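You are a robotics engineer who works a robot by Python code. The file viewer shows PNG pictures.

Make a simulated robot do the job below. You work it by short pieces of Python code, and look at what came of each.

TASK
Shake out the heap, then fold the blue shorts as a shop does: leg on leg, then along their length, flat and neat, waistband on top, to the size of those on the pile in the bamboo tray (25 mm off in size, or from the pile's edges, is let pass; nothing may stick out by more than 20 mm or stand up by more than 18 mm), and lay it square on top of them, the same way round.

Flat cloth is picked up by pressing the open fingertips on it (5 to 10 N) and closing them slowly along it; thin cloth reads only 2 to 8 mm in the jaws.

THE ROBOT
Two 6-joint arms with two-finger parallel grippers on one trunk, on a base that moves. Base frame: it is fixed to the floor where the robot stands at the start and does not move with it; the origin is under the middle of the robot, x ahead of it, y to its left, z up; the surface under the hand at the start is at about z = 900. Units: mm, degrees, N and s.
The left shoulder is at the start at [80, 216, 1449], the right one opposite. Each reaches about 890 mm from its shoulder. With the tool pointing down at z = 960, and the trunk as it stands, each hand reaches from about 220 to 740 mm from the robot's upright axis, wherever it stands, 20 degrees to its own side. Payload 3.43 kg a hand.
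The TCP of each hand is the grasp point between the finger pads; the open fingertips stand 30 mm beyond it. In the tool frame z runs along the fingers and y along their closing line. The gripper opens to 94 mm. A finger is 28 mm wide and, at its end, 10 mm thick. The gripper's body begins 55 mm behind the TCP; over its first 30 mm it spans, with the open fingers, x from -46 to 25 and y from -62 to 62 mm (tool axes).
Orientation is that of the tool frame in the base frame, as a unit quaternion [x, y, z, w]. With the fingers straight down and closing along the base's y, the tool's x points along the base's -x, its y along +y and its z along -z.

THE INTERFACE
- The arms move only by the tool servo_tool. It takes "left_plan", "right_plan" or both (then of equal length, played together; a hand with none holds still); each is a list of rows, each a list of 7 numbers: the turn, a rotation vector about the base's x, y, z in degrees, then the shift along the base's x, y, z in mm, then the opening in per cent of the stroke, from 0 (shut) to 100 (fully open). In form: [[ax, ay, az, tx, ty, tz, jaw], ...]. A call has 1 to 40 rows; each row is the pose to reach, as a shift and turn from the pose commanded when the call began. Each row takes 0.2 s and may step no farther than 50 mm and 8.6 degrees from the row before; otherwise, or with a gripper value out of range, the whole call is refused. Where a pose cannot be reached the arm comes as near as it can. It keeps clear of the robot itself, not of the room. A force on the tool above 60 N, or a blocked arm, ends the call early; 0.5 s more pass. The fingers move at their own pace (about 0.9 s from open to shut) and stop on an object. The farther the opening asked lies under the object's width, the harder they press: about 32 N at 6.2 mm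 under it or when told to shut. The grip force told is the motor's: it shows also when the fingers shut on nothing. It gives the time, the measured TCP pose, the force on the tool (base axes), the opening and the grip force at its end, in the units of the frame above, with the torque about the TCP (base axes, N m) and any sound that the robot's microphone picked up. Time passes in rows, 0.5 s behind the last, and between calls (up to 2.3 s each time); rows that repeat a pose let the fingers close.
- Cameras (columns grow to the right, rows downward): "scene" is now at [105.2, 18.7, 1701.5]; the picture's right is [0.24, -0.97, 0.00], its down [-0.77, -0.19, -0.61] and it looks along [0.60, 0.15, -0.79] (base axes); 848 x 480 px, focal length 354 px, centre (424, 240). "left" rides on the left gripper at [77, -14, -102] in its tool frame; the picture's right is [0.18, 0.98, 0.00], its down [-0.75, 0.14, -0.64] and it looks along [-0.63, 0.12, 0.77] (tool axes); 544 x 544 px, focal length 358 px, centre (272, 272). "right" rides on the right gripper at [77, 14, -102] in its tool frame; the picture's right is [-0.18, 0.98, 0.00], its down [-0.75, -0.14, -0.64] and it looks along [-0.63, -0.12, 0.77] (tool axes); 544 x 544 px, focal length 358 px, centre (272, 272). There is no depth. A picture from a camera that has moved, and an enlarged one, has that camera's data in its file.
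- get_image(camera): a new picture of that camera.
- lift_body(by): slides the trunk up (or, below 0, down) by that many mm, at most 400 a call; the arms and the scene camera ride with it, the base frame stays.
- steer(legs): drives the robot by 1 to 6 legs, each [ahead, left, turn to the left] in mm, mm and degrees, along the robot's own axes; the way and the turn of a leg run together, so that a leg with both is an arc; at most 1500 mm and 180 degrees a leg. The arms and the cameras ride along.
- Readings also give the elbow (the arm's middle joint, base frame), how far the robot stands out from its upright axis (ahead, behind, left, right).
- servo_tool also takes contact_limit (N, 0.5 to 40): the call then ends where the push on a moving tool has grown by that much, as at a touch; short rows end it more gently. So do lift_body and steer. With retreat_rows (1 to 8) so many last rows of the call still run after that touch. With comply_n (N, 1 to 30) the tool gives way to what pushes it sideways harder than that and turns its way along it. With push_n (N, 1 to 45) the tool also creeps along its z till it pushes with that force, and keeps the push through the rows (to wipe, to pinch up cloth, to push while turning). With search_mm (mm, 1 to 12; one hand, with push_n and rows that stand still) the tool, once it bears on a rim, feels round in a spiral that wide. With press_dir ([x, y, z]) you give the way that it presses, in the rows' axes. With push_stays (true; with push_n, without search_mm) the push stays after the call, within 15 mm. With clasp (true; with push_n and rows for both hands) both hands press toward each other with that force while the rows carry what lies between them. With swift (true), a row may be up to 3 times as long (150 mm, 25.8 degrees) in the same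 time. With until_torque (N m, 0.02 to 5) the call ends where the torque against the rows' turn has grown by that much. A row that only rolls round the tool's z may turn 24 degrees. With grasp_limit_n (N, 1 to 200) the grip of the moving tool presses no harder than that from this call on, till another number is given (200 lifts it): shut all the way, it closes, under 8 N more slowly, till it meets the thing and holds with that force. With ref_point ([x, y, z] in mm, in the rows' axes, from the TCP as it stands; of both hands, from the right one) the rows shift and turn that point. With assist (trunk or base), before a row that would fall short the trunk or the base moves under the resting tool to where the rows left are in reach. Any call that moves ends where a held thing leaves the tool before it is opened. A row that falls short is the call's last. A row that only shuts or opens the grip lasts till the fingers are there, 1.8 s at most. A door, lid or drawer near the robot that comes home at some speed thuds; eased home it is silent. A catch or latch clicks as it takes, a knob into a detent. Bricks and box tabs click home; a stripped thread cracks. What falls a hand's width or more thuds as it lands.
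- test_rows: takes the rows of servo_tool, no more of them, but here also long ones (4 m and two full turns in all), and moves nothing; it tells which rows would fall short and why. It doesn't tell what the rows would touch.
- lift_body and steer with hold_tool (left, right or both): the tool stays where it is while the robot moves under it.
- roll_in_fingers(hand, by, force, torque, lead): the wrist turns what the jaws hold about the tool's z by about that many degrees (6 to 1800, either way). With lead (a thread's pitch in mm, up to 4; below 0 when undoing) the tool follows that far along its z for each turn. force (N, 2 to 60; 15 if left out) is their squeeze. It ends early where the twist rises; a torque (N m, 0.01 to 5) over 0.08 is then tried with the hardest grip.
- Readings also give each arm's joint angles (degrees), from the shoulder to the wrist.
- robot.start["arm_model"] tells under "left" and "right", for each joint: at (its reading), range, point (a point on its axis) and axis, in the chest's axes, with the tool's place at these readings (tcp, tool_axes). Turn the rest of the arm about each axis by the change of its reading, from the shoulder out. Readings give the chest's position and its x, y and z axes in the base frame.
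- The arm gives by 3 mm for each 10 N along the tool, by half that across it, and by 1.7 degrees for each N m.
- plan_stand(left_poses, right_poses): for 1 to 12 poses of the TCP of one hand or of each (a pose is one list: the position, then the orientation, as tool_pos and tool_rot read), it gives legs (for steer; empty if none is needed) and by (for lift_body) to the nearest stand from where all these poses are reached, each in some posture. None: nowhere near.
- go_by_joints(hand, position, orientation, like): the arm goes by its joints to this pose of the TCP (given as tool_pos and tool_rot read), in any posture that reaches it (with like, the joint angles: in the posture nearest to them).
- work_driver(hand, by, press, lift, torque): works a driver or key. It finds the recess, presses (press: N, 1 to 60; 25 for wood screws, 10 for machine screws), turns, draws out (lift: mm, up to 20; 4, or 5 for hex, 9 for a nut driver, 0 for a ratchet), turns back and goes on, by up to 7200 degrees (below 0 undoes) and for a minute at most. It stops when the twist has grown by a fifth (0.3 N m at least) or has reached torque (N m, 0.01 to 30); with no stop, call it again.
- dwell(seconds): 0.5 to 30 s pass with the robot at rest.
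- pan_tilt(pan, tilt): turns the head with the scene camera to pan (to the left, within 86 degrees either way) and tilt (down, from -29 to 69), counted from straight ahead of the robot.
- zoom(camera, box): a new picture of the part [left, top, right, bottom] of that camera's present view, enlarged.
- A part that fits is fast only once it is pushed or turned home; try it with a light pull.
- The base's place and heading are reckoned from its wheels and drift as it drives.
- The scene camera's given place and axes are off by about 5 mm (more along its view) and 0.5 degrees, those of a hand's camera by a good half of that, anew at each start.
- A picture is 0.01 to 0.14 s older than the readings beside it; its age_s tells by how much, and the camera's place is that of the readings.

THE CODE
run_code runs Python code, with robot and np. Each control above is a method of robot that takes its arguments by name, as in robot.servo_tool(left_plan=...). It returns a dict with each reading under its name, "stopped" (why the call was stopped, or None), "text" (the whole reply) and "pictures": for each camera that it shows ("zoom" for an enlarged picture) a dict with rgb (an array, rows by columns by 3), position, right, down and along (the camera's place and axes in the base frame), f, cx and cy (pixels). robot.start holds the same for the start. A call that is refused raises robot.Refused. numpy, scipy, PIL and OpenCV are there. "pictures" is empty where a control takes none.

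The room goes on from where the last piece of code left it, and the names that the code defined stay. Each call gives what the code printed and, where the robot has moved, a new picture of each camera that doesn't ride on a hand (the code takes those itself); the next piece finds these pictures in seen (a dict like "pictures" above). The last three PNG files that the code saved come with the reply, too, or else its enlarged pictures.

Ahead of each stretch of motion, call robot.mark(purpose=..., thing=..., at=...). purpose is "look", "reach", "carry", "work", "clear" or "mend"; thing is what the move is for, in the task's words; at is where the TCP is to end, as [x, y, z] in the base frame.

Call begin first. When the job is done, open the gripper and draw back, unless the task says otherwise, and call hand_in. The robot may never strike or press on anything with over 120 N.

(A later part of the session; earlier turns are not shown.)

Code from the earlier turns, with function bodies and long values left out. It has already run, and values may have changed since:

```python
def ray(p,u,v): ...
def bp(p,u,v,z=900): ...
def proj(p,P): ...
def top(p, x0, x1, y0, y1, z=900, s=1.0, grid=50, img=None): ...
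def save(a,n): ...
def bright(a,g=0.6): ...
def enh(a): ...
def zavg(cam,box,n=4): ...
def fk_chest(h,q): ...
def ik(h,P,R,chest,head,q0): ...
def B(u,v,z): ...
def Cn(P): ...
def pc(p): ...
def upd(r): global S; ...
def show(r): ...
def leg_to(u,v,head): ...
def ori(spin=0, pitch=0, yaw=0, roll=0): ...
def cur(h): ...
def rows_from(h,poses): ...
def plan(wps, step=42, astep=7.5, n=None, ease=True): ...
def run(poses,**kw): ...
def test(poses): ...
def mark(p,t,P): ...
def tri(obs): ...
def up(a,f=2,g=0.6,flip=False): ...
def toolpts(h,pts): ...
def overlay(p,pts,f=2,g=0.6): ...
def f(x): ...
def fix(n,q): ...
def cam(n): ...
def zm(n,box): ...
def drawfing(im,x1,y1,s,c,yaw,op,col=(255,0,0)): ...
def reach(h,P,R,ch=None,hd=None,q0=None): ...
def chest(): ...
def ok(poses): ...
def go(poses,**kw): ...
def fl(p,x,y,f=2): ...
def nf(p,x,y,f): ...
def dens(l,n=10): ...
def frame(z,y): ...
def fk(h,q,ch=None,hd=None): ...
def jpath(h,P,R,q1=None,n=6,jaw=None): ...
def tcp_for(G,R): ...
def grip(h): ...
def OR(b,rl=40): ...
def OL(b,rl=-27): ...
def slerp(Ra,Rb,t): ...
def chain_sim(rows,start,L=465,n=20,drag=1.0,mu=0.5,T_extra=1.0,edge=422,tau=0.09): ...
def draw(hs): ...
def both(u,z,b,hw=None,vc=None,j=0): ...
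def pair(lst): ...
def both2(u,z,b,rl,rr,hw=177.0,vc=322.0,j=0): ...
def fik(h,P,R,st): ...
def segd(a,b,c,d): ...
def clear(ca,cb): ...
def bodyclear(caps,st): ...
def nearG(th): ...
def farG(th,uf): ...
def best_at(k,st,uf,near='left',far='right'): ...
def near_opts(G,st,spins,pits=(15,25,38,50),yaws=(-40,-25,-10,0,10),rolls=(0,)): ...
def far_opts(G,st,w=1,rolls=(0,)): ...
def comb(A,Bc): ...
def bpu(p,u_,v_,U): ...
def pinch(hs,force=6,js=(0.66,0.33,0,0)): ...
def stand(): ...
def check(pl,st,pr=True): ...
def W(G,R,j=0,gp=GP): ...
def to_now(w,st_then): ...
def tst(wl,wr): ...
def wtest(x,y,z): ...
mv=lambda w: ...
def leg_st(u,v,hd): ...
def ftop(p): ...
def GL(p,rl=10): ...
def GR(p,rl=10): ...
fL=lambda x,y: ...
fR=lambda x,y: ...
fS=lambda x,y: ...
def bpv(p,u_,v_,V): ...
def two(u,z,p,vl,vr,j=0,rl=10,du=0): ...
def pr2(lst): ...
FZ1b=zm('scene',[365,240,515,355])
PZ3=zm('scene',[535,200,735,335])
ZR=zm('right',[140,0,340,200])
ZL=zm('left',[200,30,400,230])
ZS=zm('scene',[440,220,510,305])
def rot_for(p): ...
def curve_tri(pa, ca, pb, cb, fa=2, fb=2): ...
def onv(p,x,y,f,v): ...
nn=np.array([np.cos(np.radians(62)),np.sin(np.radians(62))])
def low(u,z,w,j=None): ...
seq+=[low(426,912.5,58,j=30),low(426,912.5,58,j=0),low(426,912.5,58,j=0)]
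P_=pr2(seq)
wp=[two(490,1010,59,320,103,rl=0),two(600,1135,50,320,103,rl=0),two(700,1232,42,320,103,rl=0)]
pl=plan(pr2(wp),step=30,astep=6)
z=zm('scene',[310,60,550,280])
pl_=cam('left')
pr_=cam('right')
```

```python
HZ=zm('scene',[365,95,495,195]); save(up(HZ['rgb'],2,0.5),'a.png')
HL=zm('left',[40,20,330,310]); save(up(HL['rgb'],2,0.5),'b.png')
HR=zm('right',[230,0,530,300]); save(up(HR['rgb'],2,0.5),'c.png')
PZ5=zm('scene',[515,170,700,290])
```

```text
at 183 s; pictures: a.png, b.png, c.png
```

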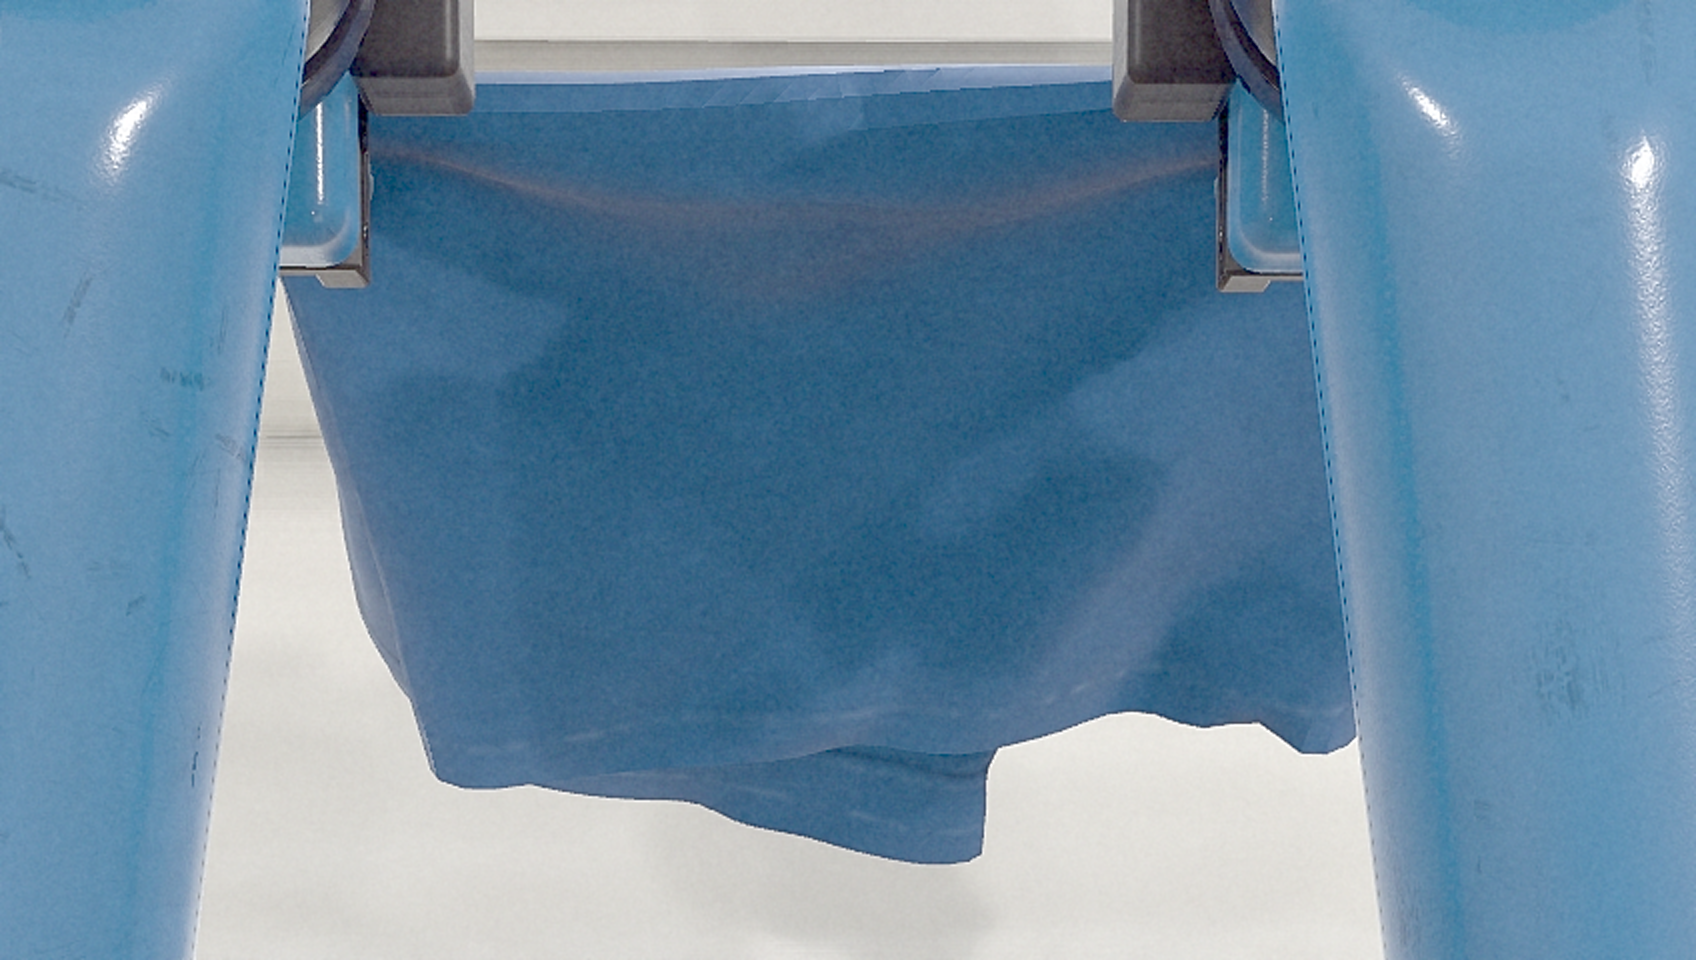

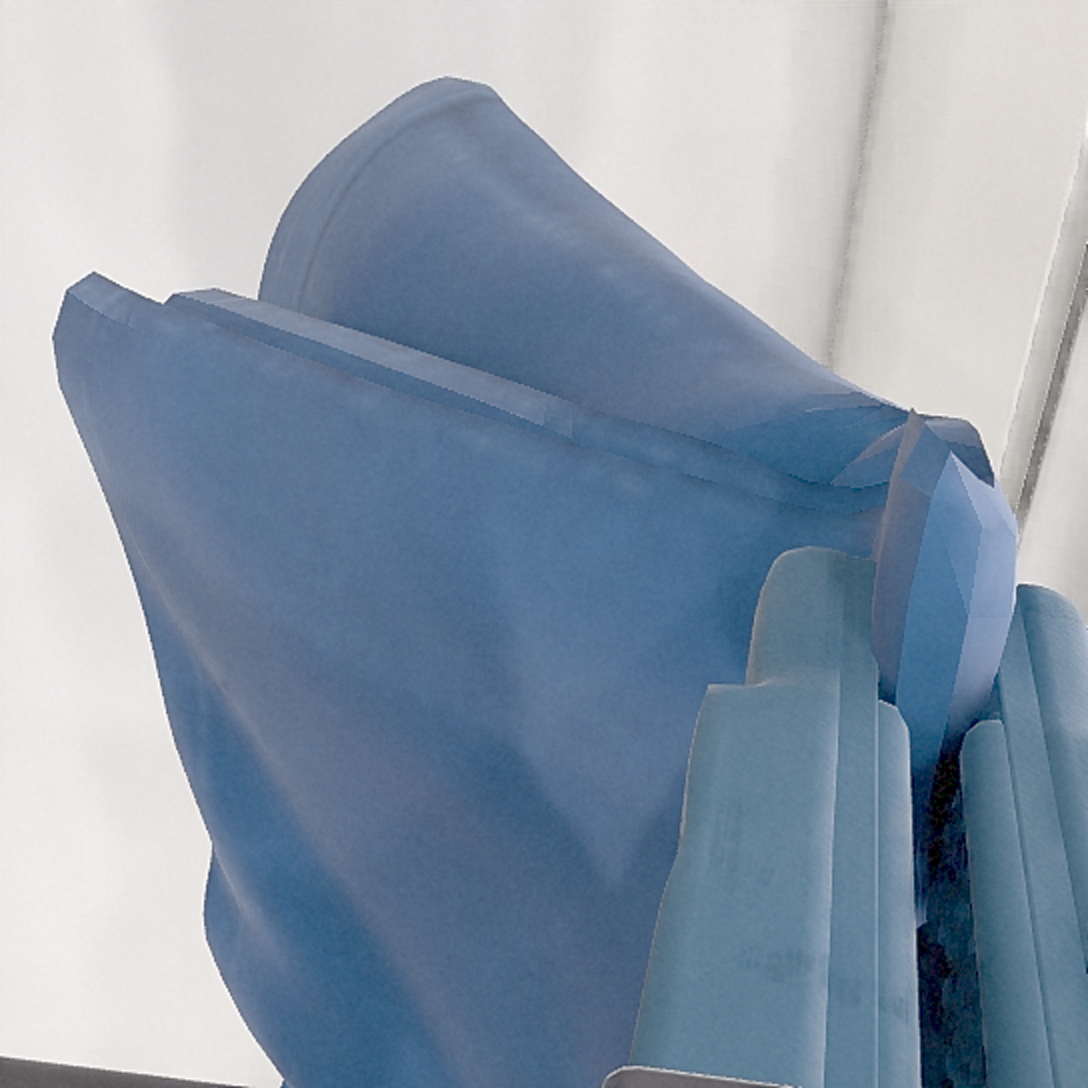

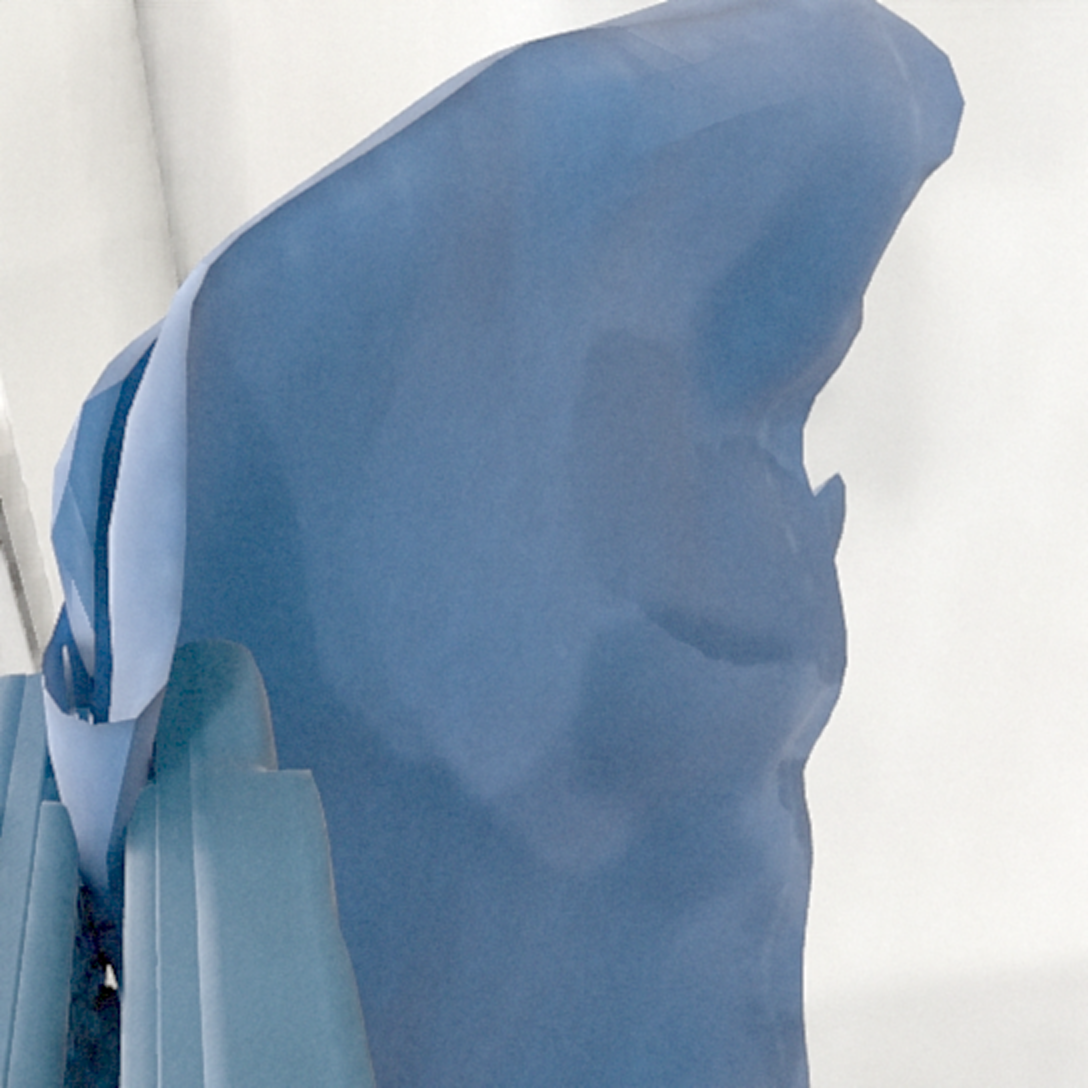

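```python
print('band R',tri([nf(HZ,980,855,2),nf(HR,838,475,2)]))
print('hem L',tri([nf(HZ,440,778,2),nf(HL,70,290,2)]))
print('hem R',tri([nf(HZ,1325,750,2),nf(HR,960,90,2)]))
for q in [(447,78),(490,88)]: print(onv(HL,*q,2,338))
print(leg_st(-66,-243,0))
```

```text
band R (array([704.7, 157.6, 998.6]), [array([0.4, 0.4]), array([-0.6,  0.4])])
hem L (array([ 677.3,  304.9, 1055.1]), [array([-3.5,  2.9]), array([5.9, 6.5])])
hem R (array([ 672.5,   72.1, 1070.2]), [array([2.1, 1.3]), array([-3.5,  4.8])])
[ 755.  338. 1038.]
[ 761.  338. 1044.]
[-1.1538552369778718, -456.57394741738096, 0.08070845566809659]
at 183 s; pictures: none, as the robot has not moved
```

```python
mark('carry','blue shorts',cur('left')[0]+[0,-456,0])
r=upd(robot.steer(legs=[leg_st(-62,-243,0)])); show(r); print(stand())
p=cam('scene'); PZ6=zm('scene',[330,160,530,295]); save(up(PZ6['rgb'],2,0.6),'a.png')
pl_=cam('left'); pr_=cam('right')
save(np.hstack([up(pl_['rgb'],1.5),up(pr_['rgb'],1.5)]),'b.png')
save(top(PZ6,400,850,-480,-40,z=925,s=2,img=bright(PZ6['rgb'])),'c.png')
```

```text
stopped: None t 186.1
left C [ 684.  -133.  1253.5] F [-1.8 -0.2  0.2] w 9.0 g 23.6 q [-11.5, 44.6, 0.0, 88.3, -7.6, -91.2, -81.6]
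right C [ 685.  -350.6 1252.7] F [-2.4  0.1 -0.4] w 9.0 g 32.3 q [-11.4, 44.3, 0.0, 88.6, -7.7, -90.9, -81.9]
(np.float64(-60.93003690939001), np.float64(-245.217741206097), np.float64(0.2754990884915127), np.float64(1448.9999999999998))
at 187 s; pictures: scene, a.png, b.png, c.png
```

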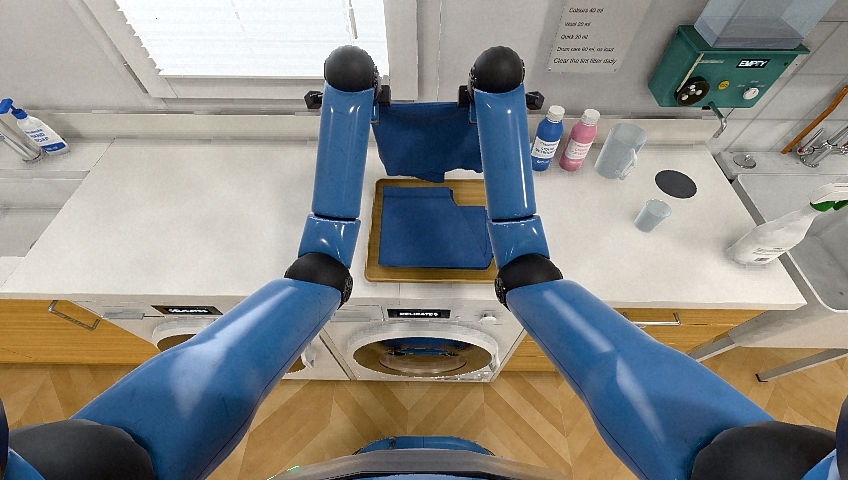

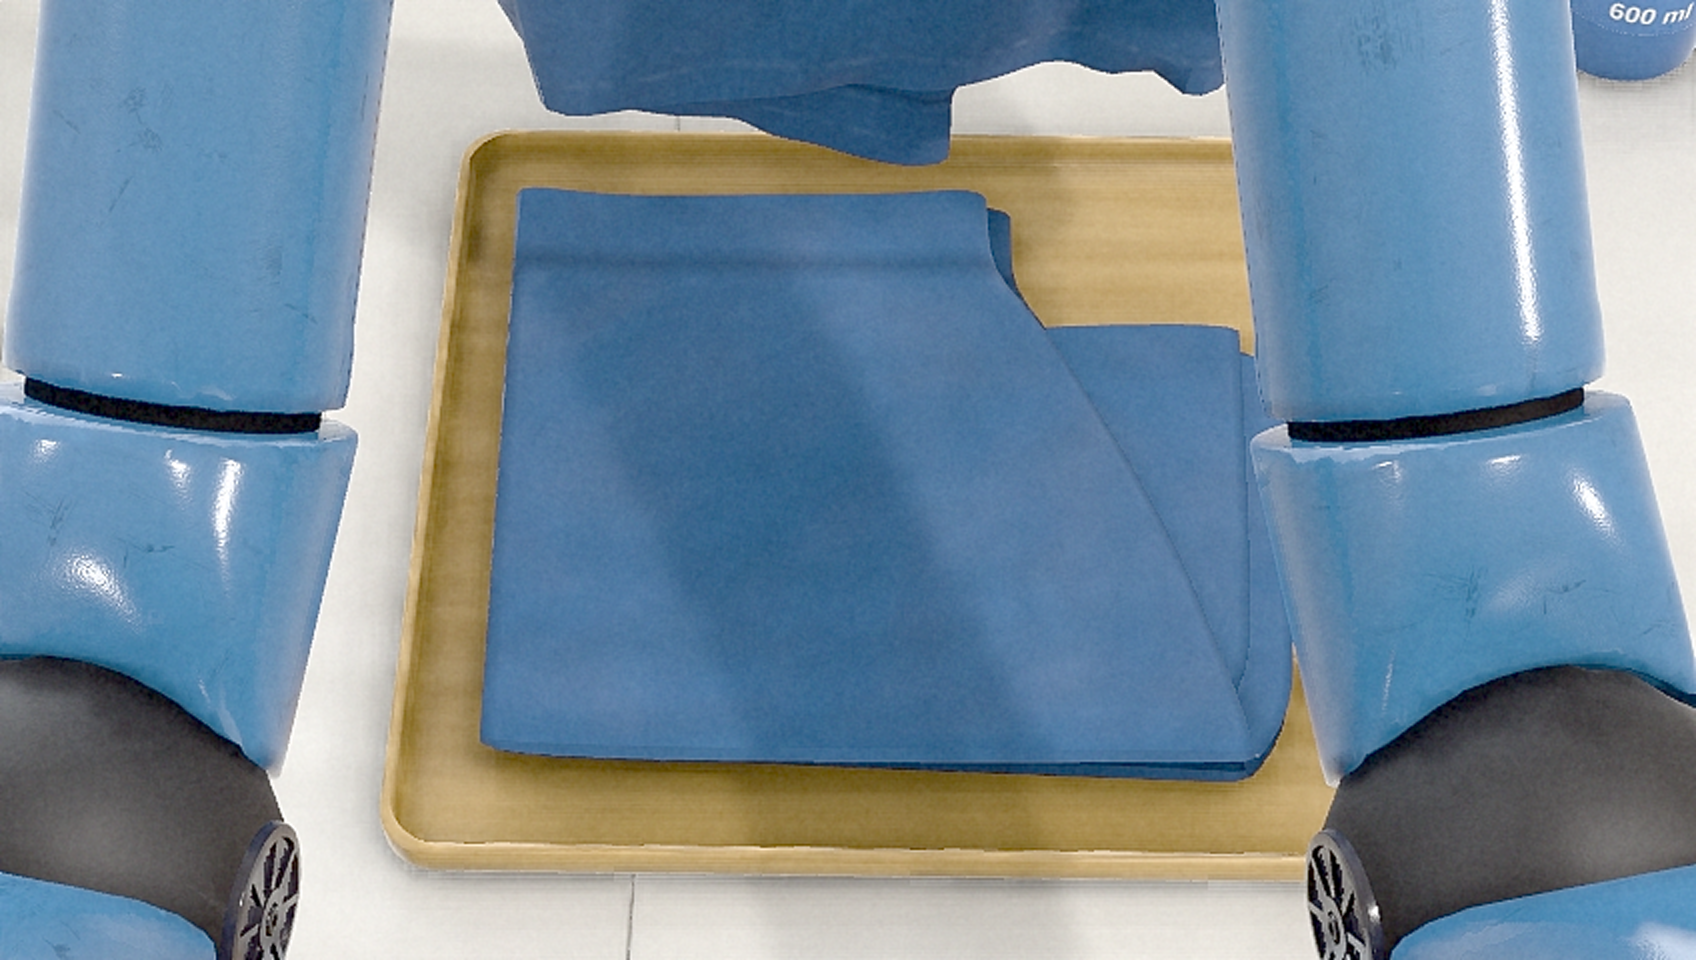

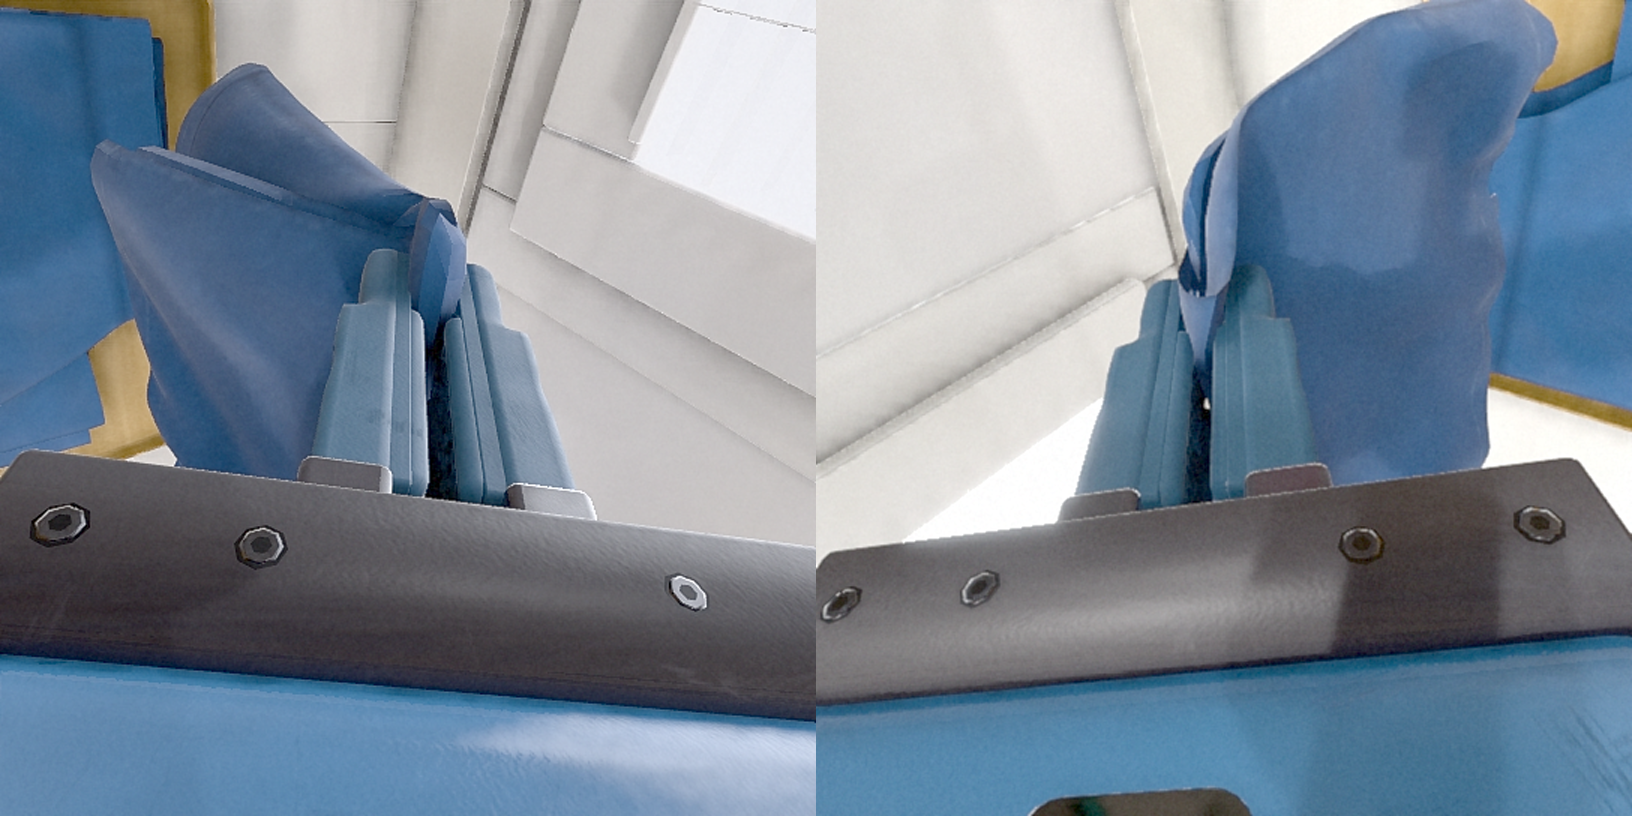

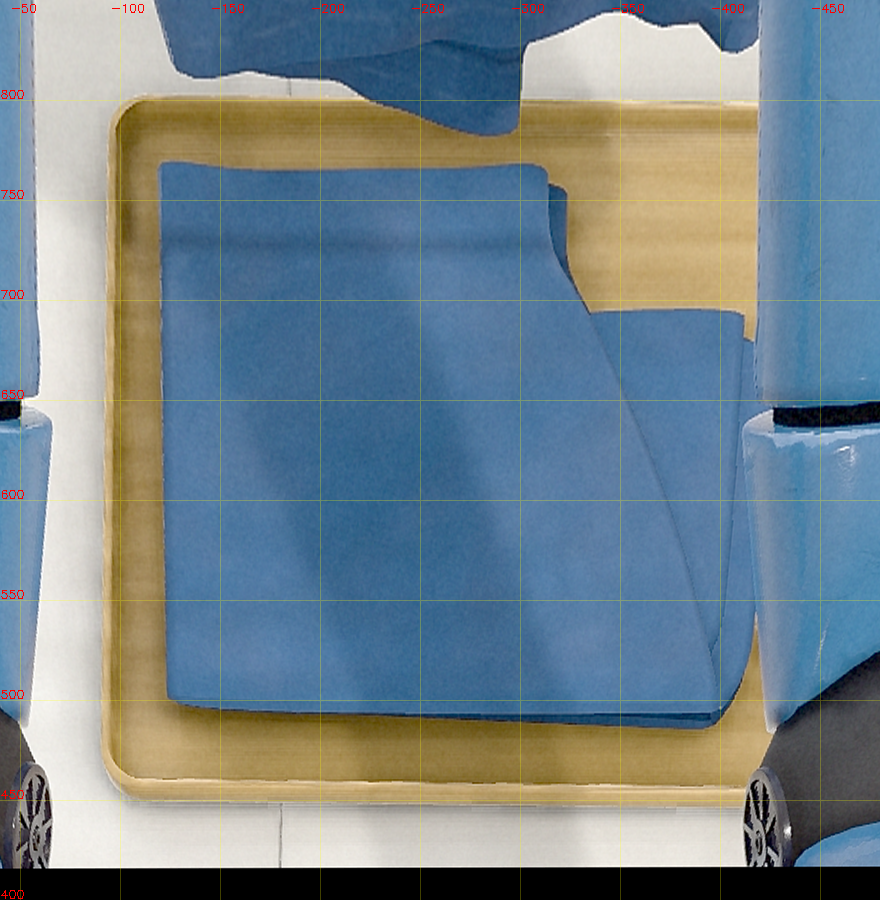

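```python
Q1=zm('left',[0,0,160,160]); Q2=zm('left',[0,180,160,340]); Q3=zm('right',[400,0,544,144])
save(np.hstack([up(Q1['rgb'],1.5),up(Q2['rgb'],1.5)]),'a.png'); save(up(Q3['rgb'],1.5),'b.png')
print('with earlier stand')
for nm,a,b in [('FL',(127,63),(520,189)),('bandR',(375,63),(980,194)),('hem1',(536,139),(1237,328)),('NL',(222,380),(483,742)),('NR',(638,384),(1258,762))]:
    print(nm,tri([(PZ3,*a),nf(PZ6,*b,2)]))
print('seam now',bp(PZ6,*nf(PZ6,633,900,2)[1:],900).round(1),bp(PZ6,*nf(PZ6,679,122,2)[1:],900).round(1),' before',bp(PZ3,301,465,900).round(1),bp(PZ3,174,15,900).round(1))
print('edge now',[bp(p,x,y,900).round() for x,y in [(100,293.5),(700,302.5)]])
```

```text
with earlier stand
FL (array([ 768.3, -119.4,  922.2]), [array([ 0.6, -2.5]), array([-0.4,  2.4])])
bandR (array([ 764.6, -311.3,  925.1]), [array([ 0.4, -1.3]), array([-0.2,  1.2])])
hem1 (array([ 694.9, -412. ,  921.6]), [array([ 0.5, -1.7]), array([-0.3,  1.6])])
NL (array([ 498.4, -124.8,  926.9]), [array([ 0.4, -2.1]), array([-0.5,  2. ])])
NR (array([ 495.4, -400.7,  922.3]), [array([0. , 0.4]), array([ 0.1, -0.3])])
seam now [ 451.4 -178.8  900. ] [ 831.9 -183.2  900. ]  before [ 448.9 -173.7  900. ] [ 833.7 -178.   900. ]
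edge now [array([429., 565., 900.]), array([ 410., -913.,  900.])]
at 187 s; pictures: a.png, b.png
```

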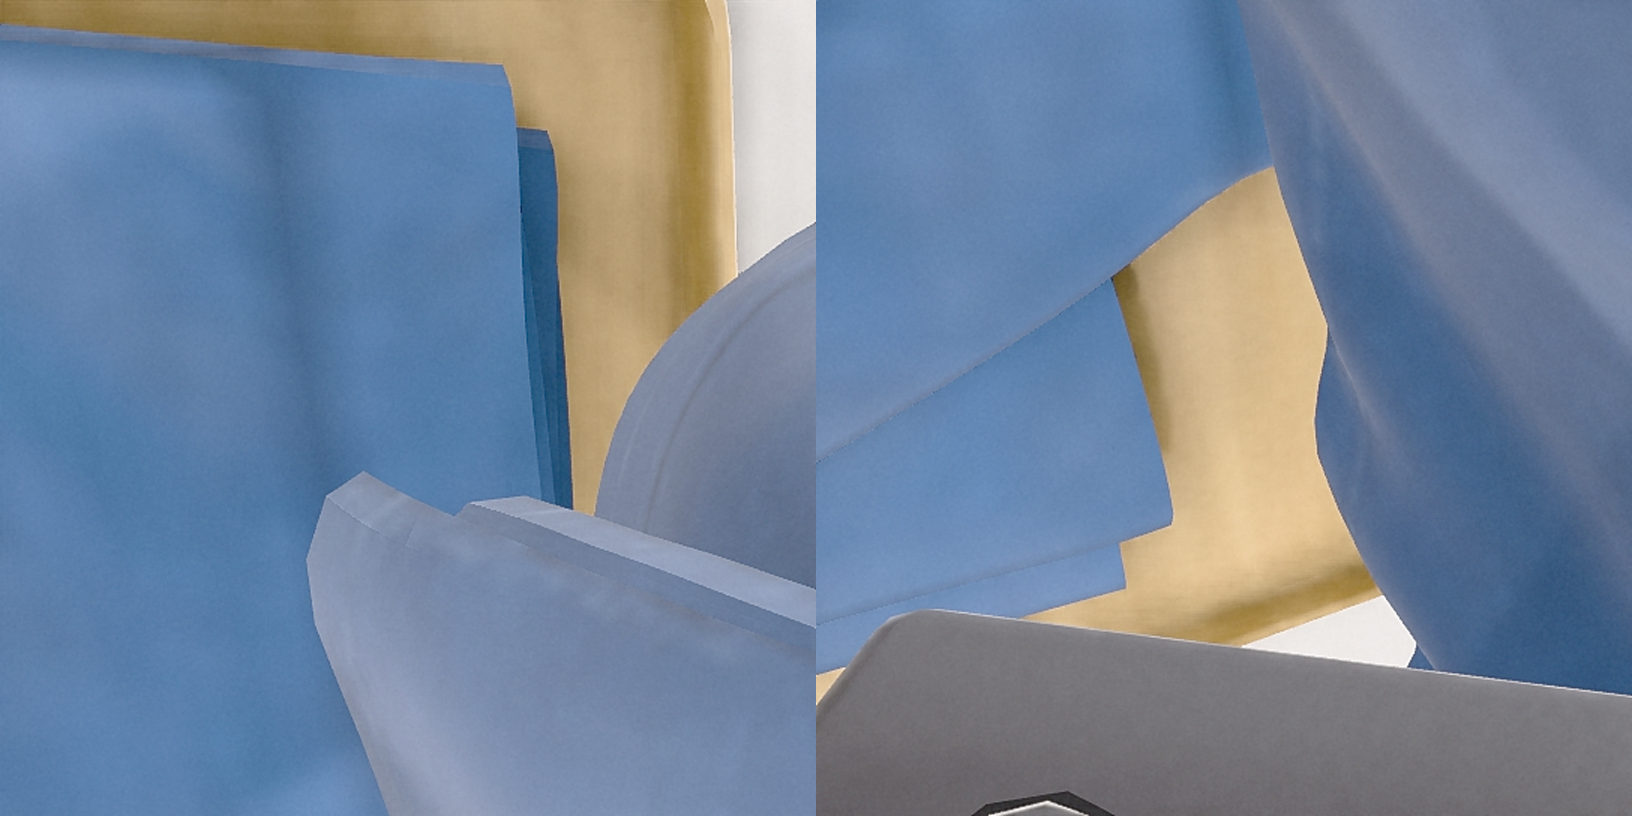

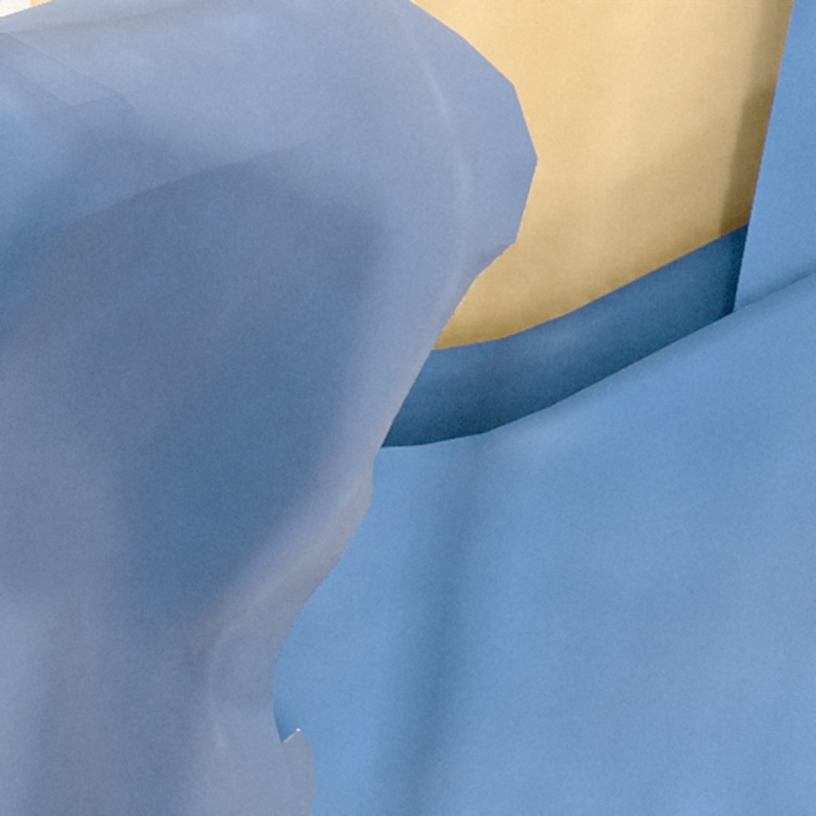

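```python
print('FL',tri([nf(PZ6,520,189,2),nf(Q1,504,68,1.5)]))
print('hem1',tri([nf(PZ6,1237,328,2),nf(Q2,1172-816,521,1.5)]))
print('x',tri([nf(PZ6,1043,327,2),nf(Q2,1112-816,277,1.5),nf(Q3,733,313,1.5)]))
print('band low R',tri([nf(PZ6,988,208,2),nf(Q3,380,447,1.5)]))
for zz in (925,930):
  print(zz,[bp(PZ6,*nf(PZ6,*q,2)[1:],zz).round()[:2].tolist() for q in [(520,189),(750,195),(980,194),(1237,328),(1258,762),(800,761),(483,742),(505,450)]])
print('hang: band R',tri([nf(PZ6,946,158,2),nf(Q3,300,730,1.5)]))
print('hem L',tri([nf(PZ6,548,108,2),nf(Q1,345,485,1.5)]))
print('hem R',tri([nf(PZ6,1200,93,2),nf(Q3,535,150,1.5)]))
```

```text
FL (array([ 760.7, -117.9,  930.2]), [array([-3.7,  2.5]), array([ 9.7, 15.9])])
hem1 (array([ 690.7, -410.3,  926.6]), [array([-1. ,  1.5]), array([3.7, 2.2])])
x (array([ 687.8, -332.1,  930.5]), [array([-1.6,  1.6]), array([0.3, 4. ]), array([-6.9, -0.4])])
band low R (array([ 728. , -315.6,  953. ]), [array([4.8, 3.9]), array([-17. ,  20.1])])
925 [[768.0, -120.0], [765.0, -216.0], [766.0, -312.0], [694.0, -412.0], [494.0, -400.0], [494.0, -238.0], [501.0, -125.0], [632.0, -123.0]]
930 [[764.0, -121.0], [761.0, -216.0], [761.0, -311.0], [689.0, -411.0], [491.0, -399.0], [491.0, -238.0], [498.0, -125.0], [628.0, -124.0]]
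hang: band R (array([ 715.7, -293.1,  997.9]), [array([0.6, 0.6]), array([-2.7,  2.5])])
hem L (array([ 686.9, -145.5, 1051.5]), [array([-2.5,  2.2]), array([10.3, 11.7])])
hem R (array([ 676.6, -377.7, 1070.7]), [array([1.5, 1. ]), array([-7.2,  9.7])])
at 187 s; pictures: none, as the robot has not moved
```

```python
VL,VR=-141,-358
wp=[two(755,1222,42,VL+2,VR+2,rl=0),two(776,1185,44,VL,VR,rl=0),two(758,1142,46,VL,VR,rl=0),two(720,1108,48,VL,VR,rl=0)]
pl=plan(pr2(wp),step=18,astep=6)
print(len(pl['left']),check(pl,stand(),False))
mark('carry','blue shorts',wp[-1][0][0])
r=go(pl)
z=zm('scene',[330,130,530,295]); save(up(z['rgb'],2,0.6),'a.png')
pl_=cam('left'); pr_=cam('right')
save(np.hstack([up(pl_['rgb'],1.5),up(pr_['rgb'],1.5)]),'b.png')
```

```text
11 [ 22. 117.  62.]
stopped: None t 190.2
left C [ 698.3 -137.7 1126.8] F [-1.  -1.4  0.9] w 9.0 g 22.9 q [-12.3, 34.2, 0.0, 79.6, -9.8, -66.9, -77.8]
right C [ 698.4 -354.4 1127.1] F [-2.7 -0.4  0.2] w 9.0 g 31.4 q [-10.7, 33.6, 0.0, 80.8, -8.9, -67.2, -79.2]
at 191 s; pictures: scene, a.png, b.png
```

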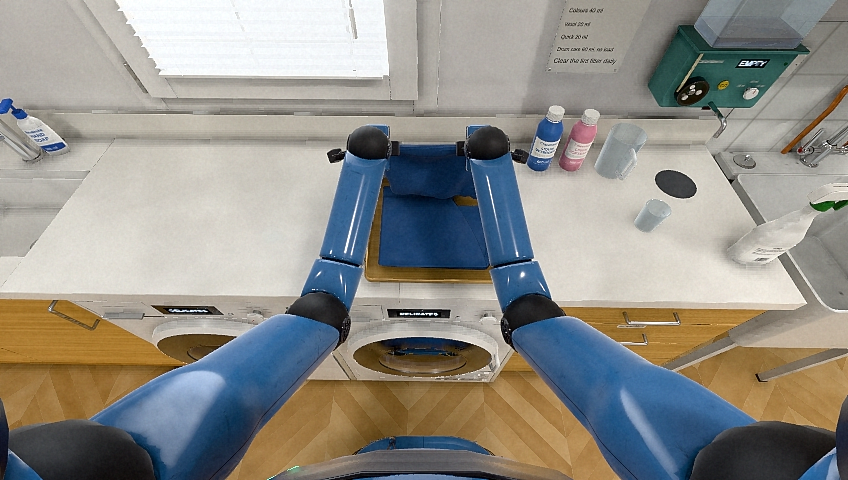

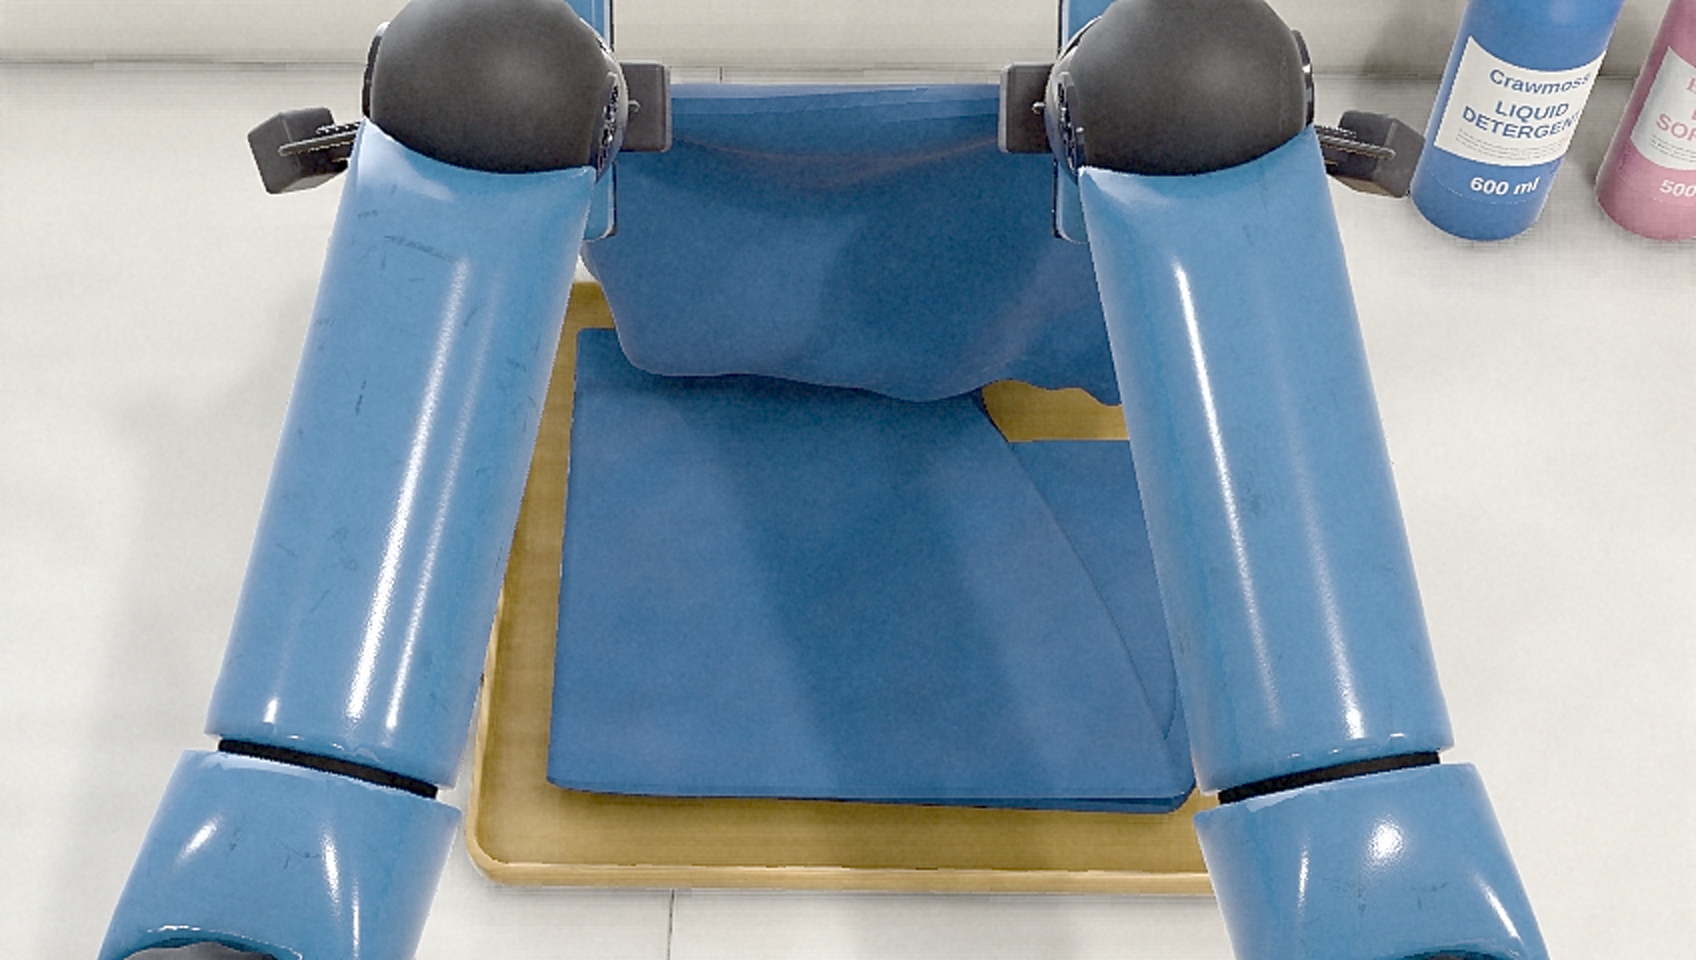

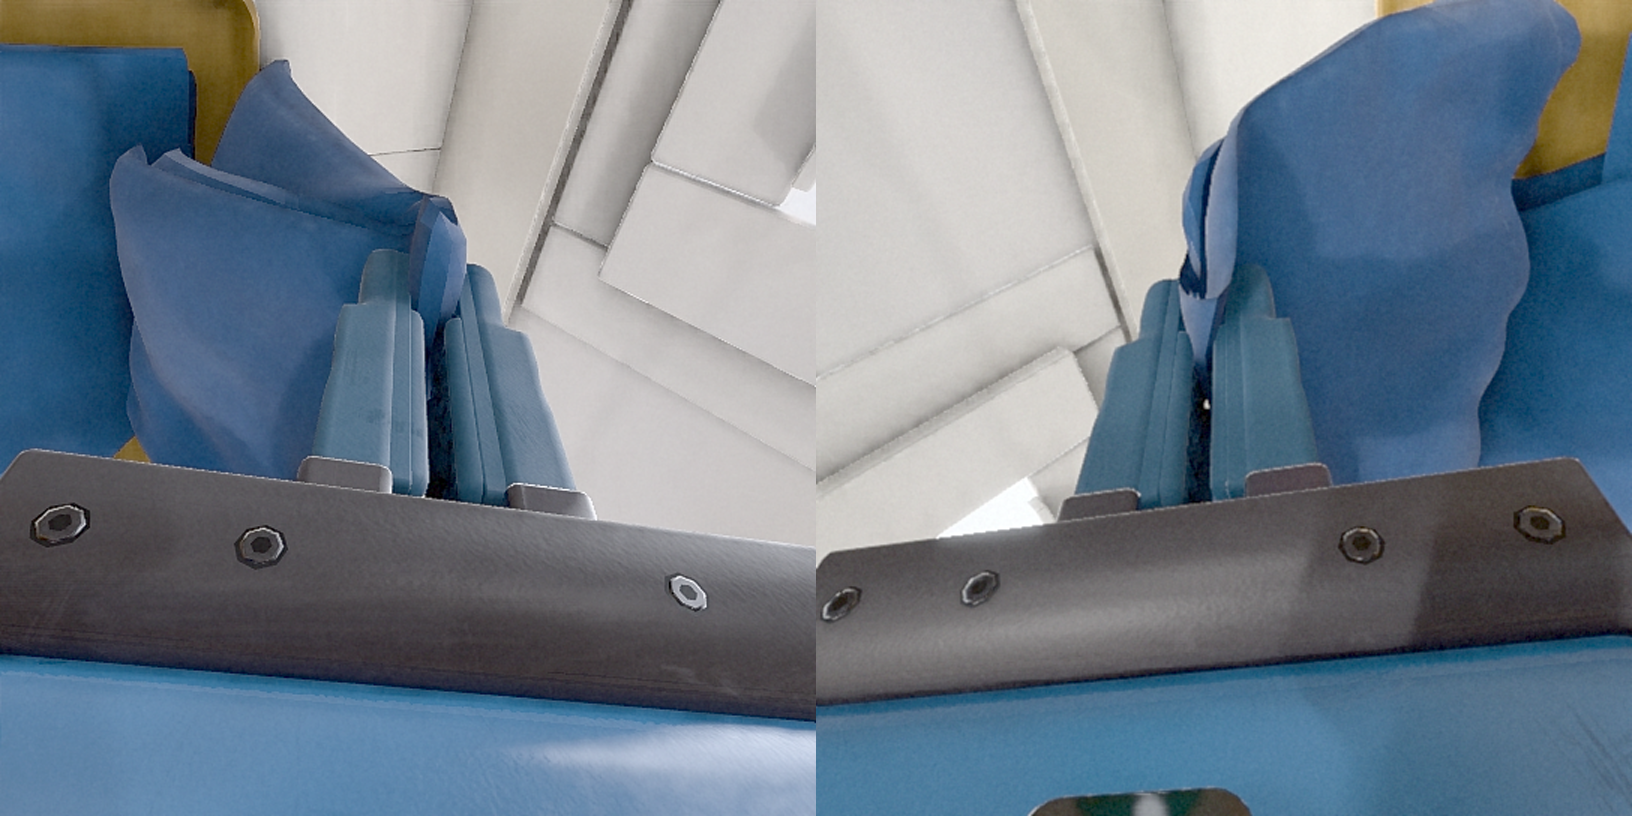

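```python
wp=[two(680,1090,51,VL,VR,rl=0),two(635,1058,55,VL,VR,rl=0),two(590,1015,59,VL,VR,rl=0),two(548,968,64,VL,VR,rl=0)]
pl=plan(pr2(wp),step=18,astep=6)
print(len(pl['left']),check(pl,stand(),False))
mark('carry','blue shorts',wp[-1][0][0])
r=go(pl)
z=zm('scene',[330,160,530,295]); save(up(z['rgb'],2,0.6),'a.png')
pl_=cam('left'); pr_=cam('right')
save(np.hstack([up(pl_['rgb'],1.5),up(pr_['rgb'],1.5)]),'b.png')
save(top(z,400,850,-480,-40,z=938,s=2,img=bright(z['rgb'])),'c.png')
```

```text
13 [ 39. 116.  46.]
stopped: None t 195.1
left C [ 521.9 -141.3  981.2] F [-1.1 -0.4  3. ] w 8.7 g 22.2 q [-20.2, -2.5, 0.0, 96.7, -31.4, -35.8, -54.6]
right C [ 522.3 -358.   981.7] F [-2.1 -0.6  2.9] w 8.8 g 32.3 q [-17.0, -3.7, 0.0, 97.8, -28.6, -34.3, -58.0]
at 195 s; pictures: scene, a.png, b.png, c.png
```

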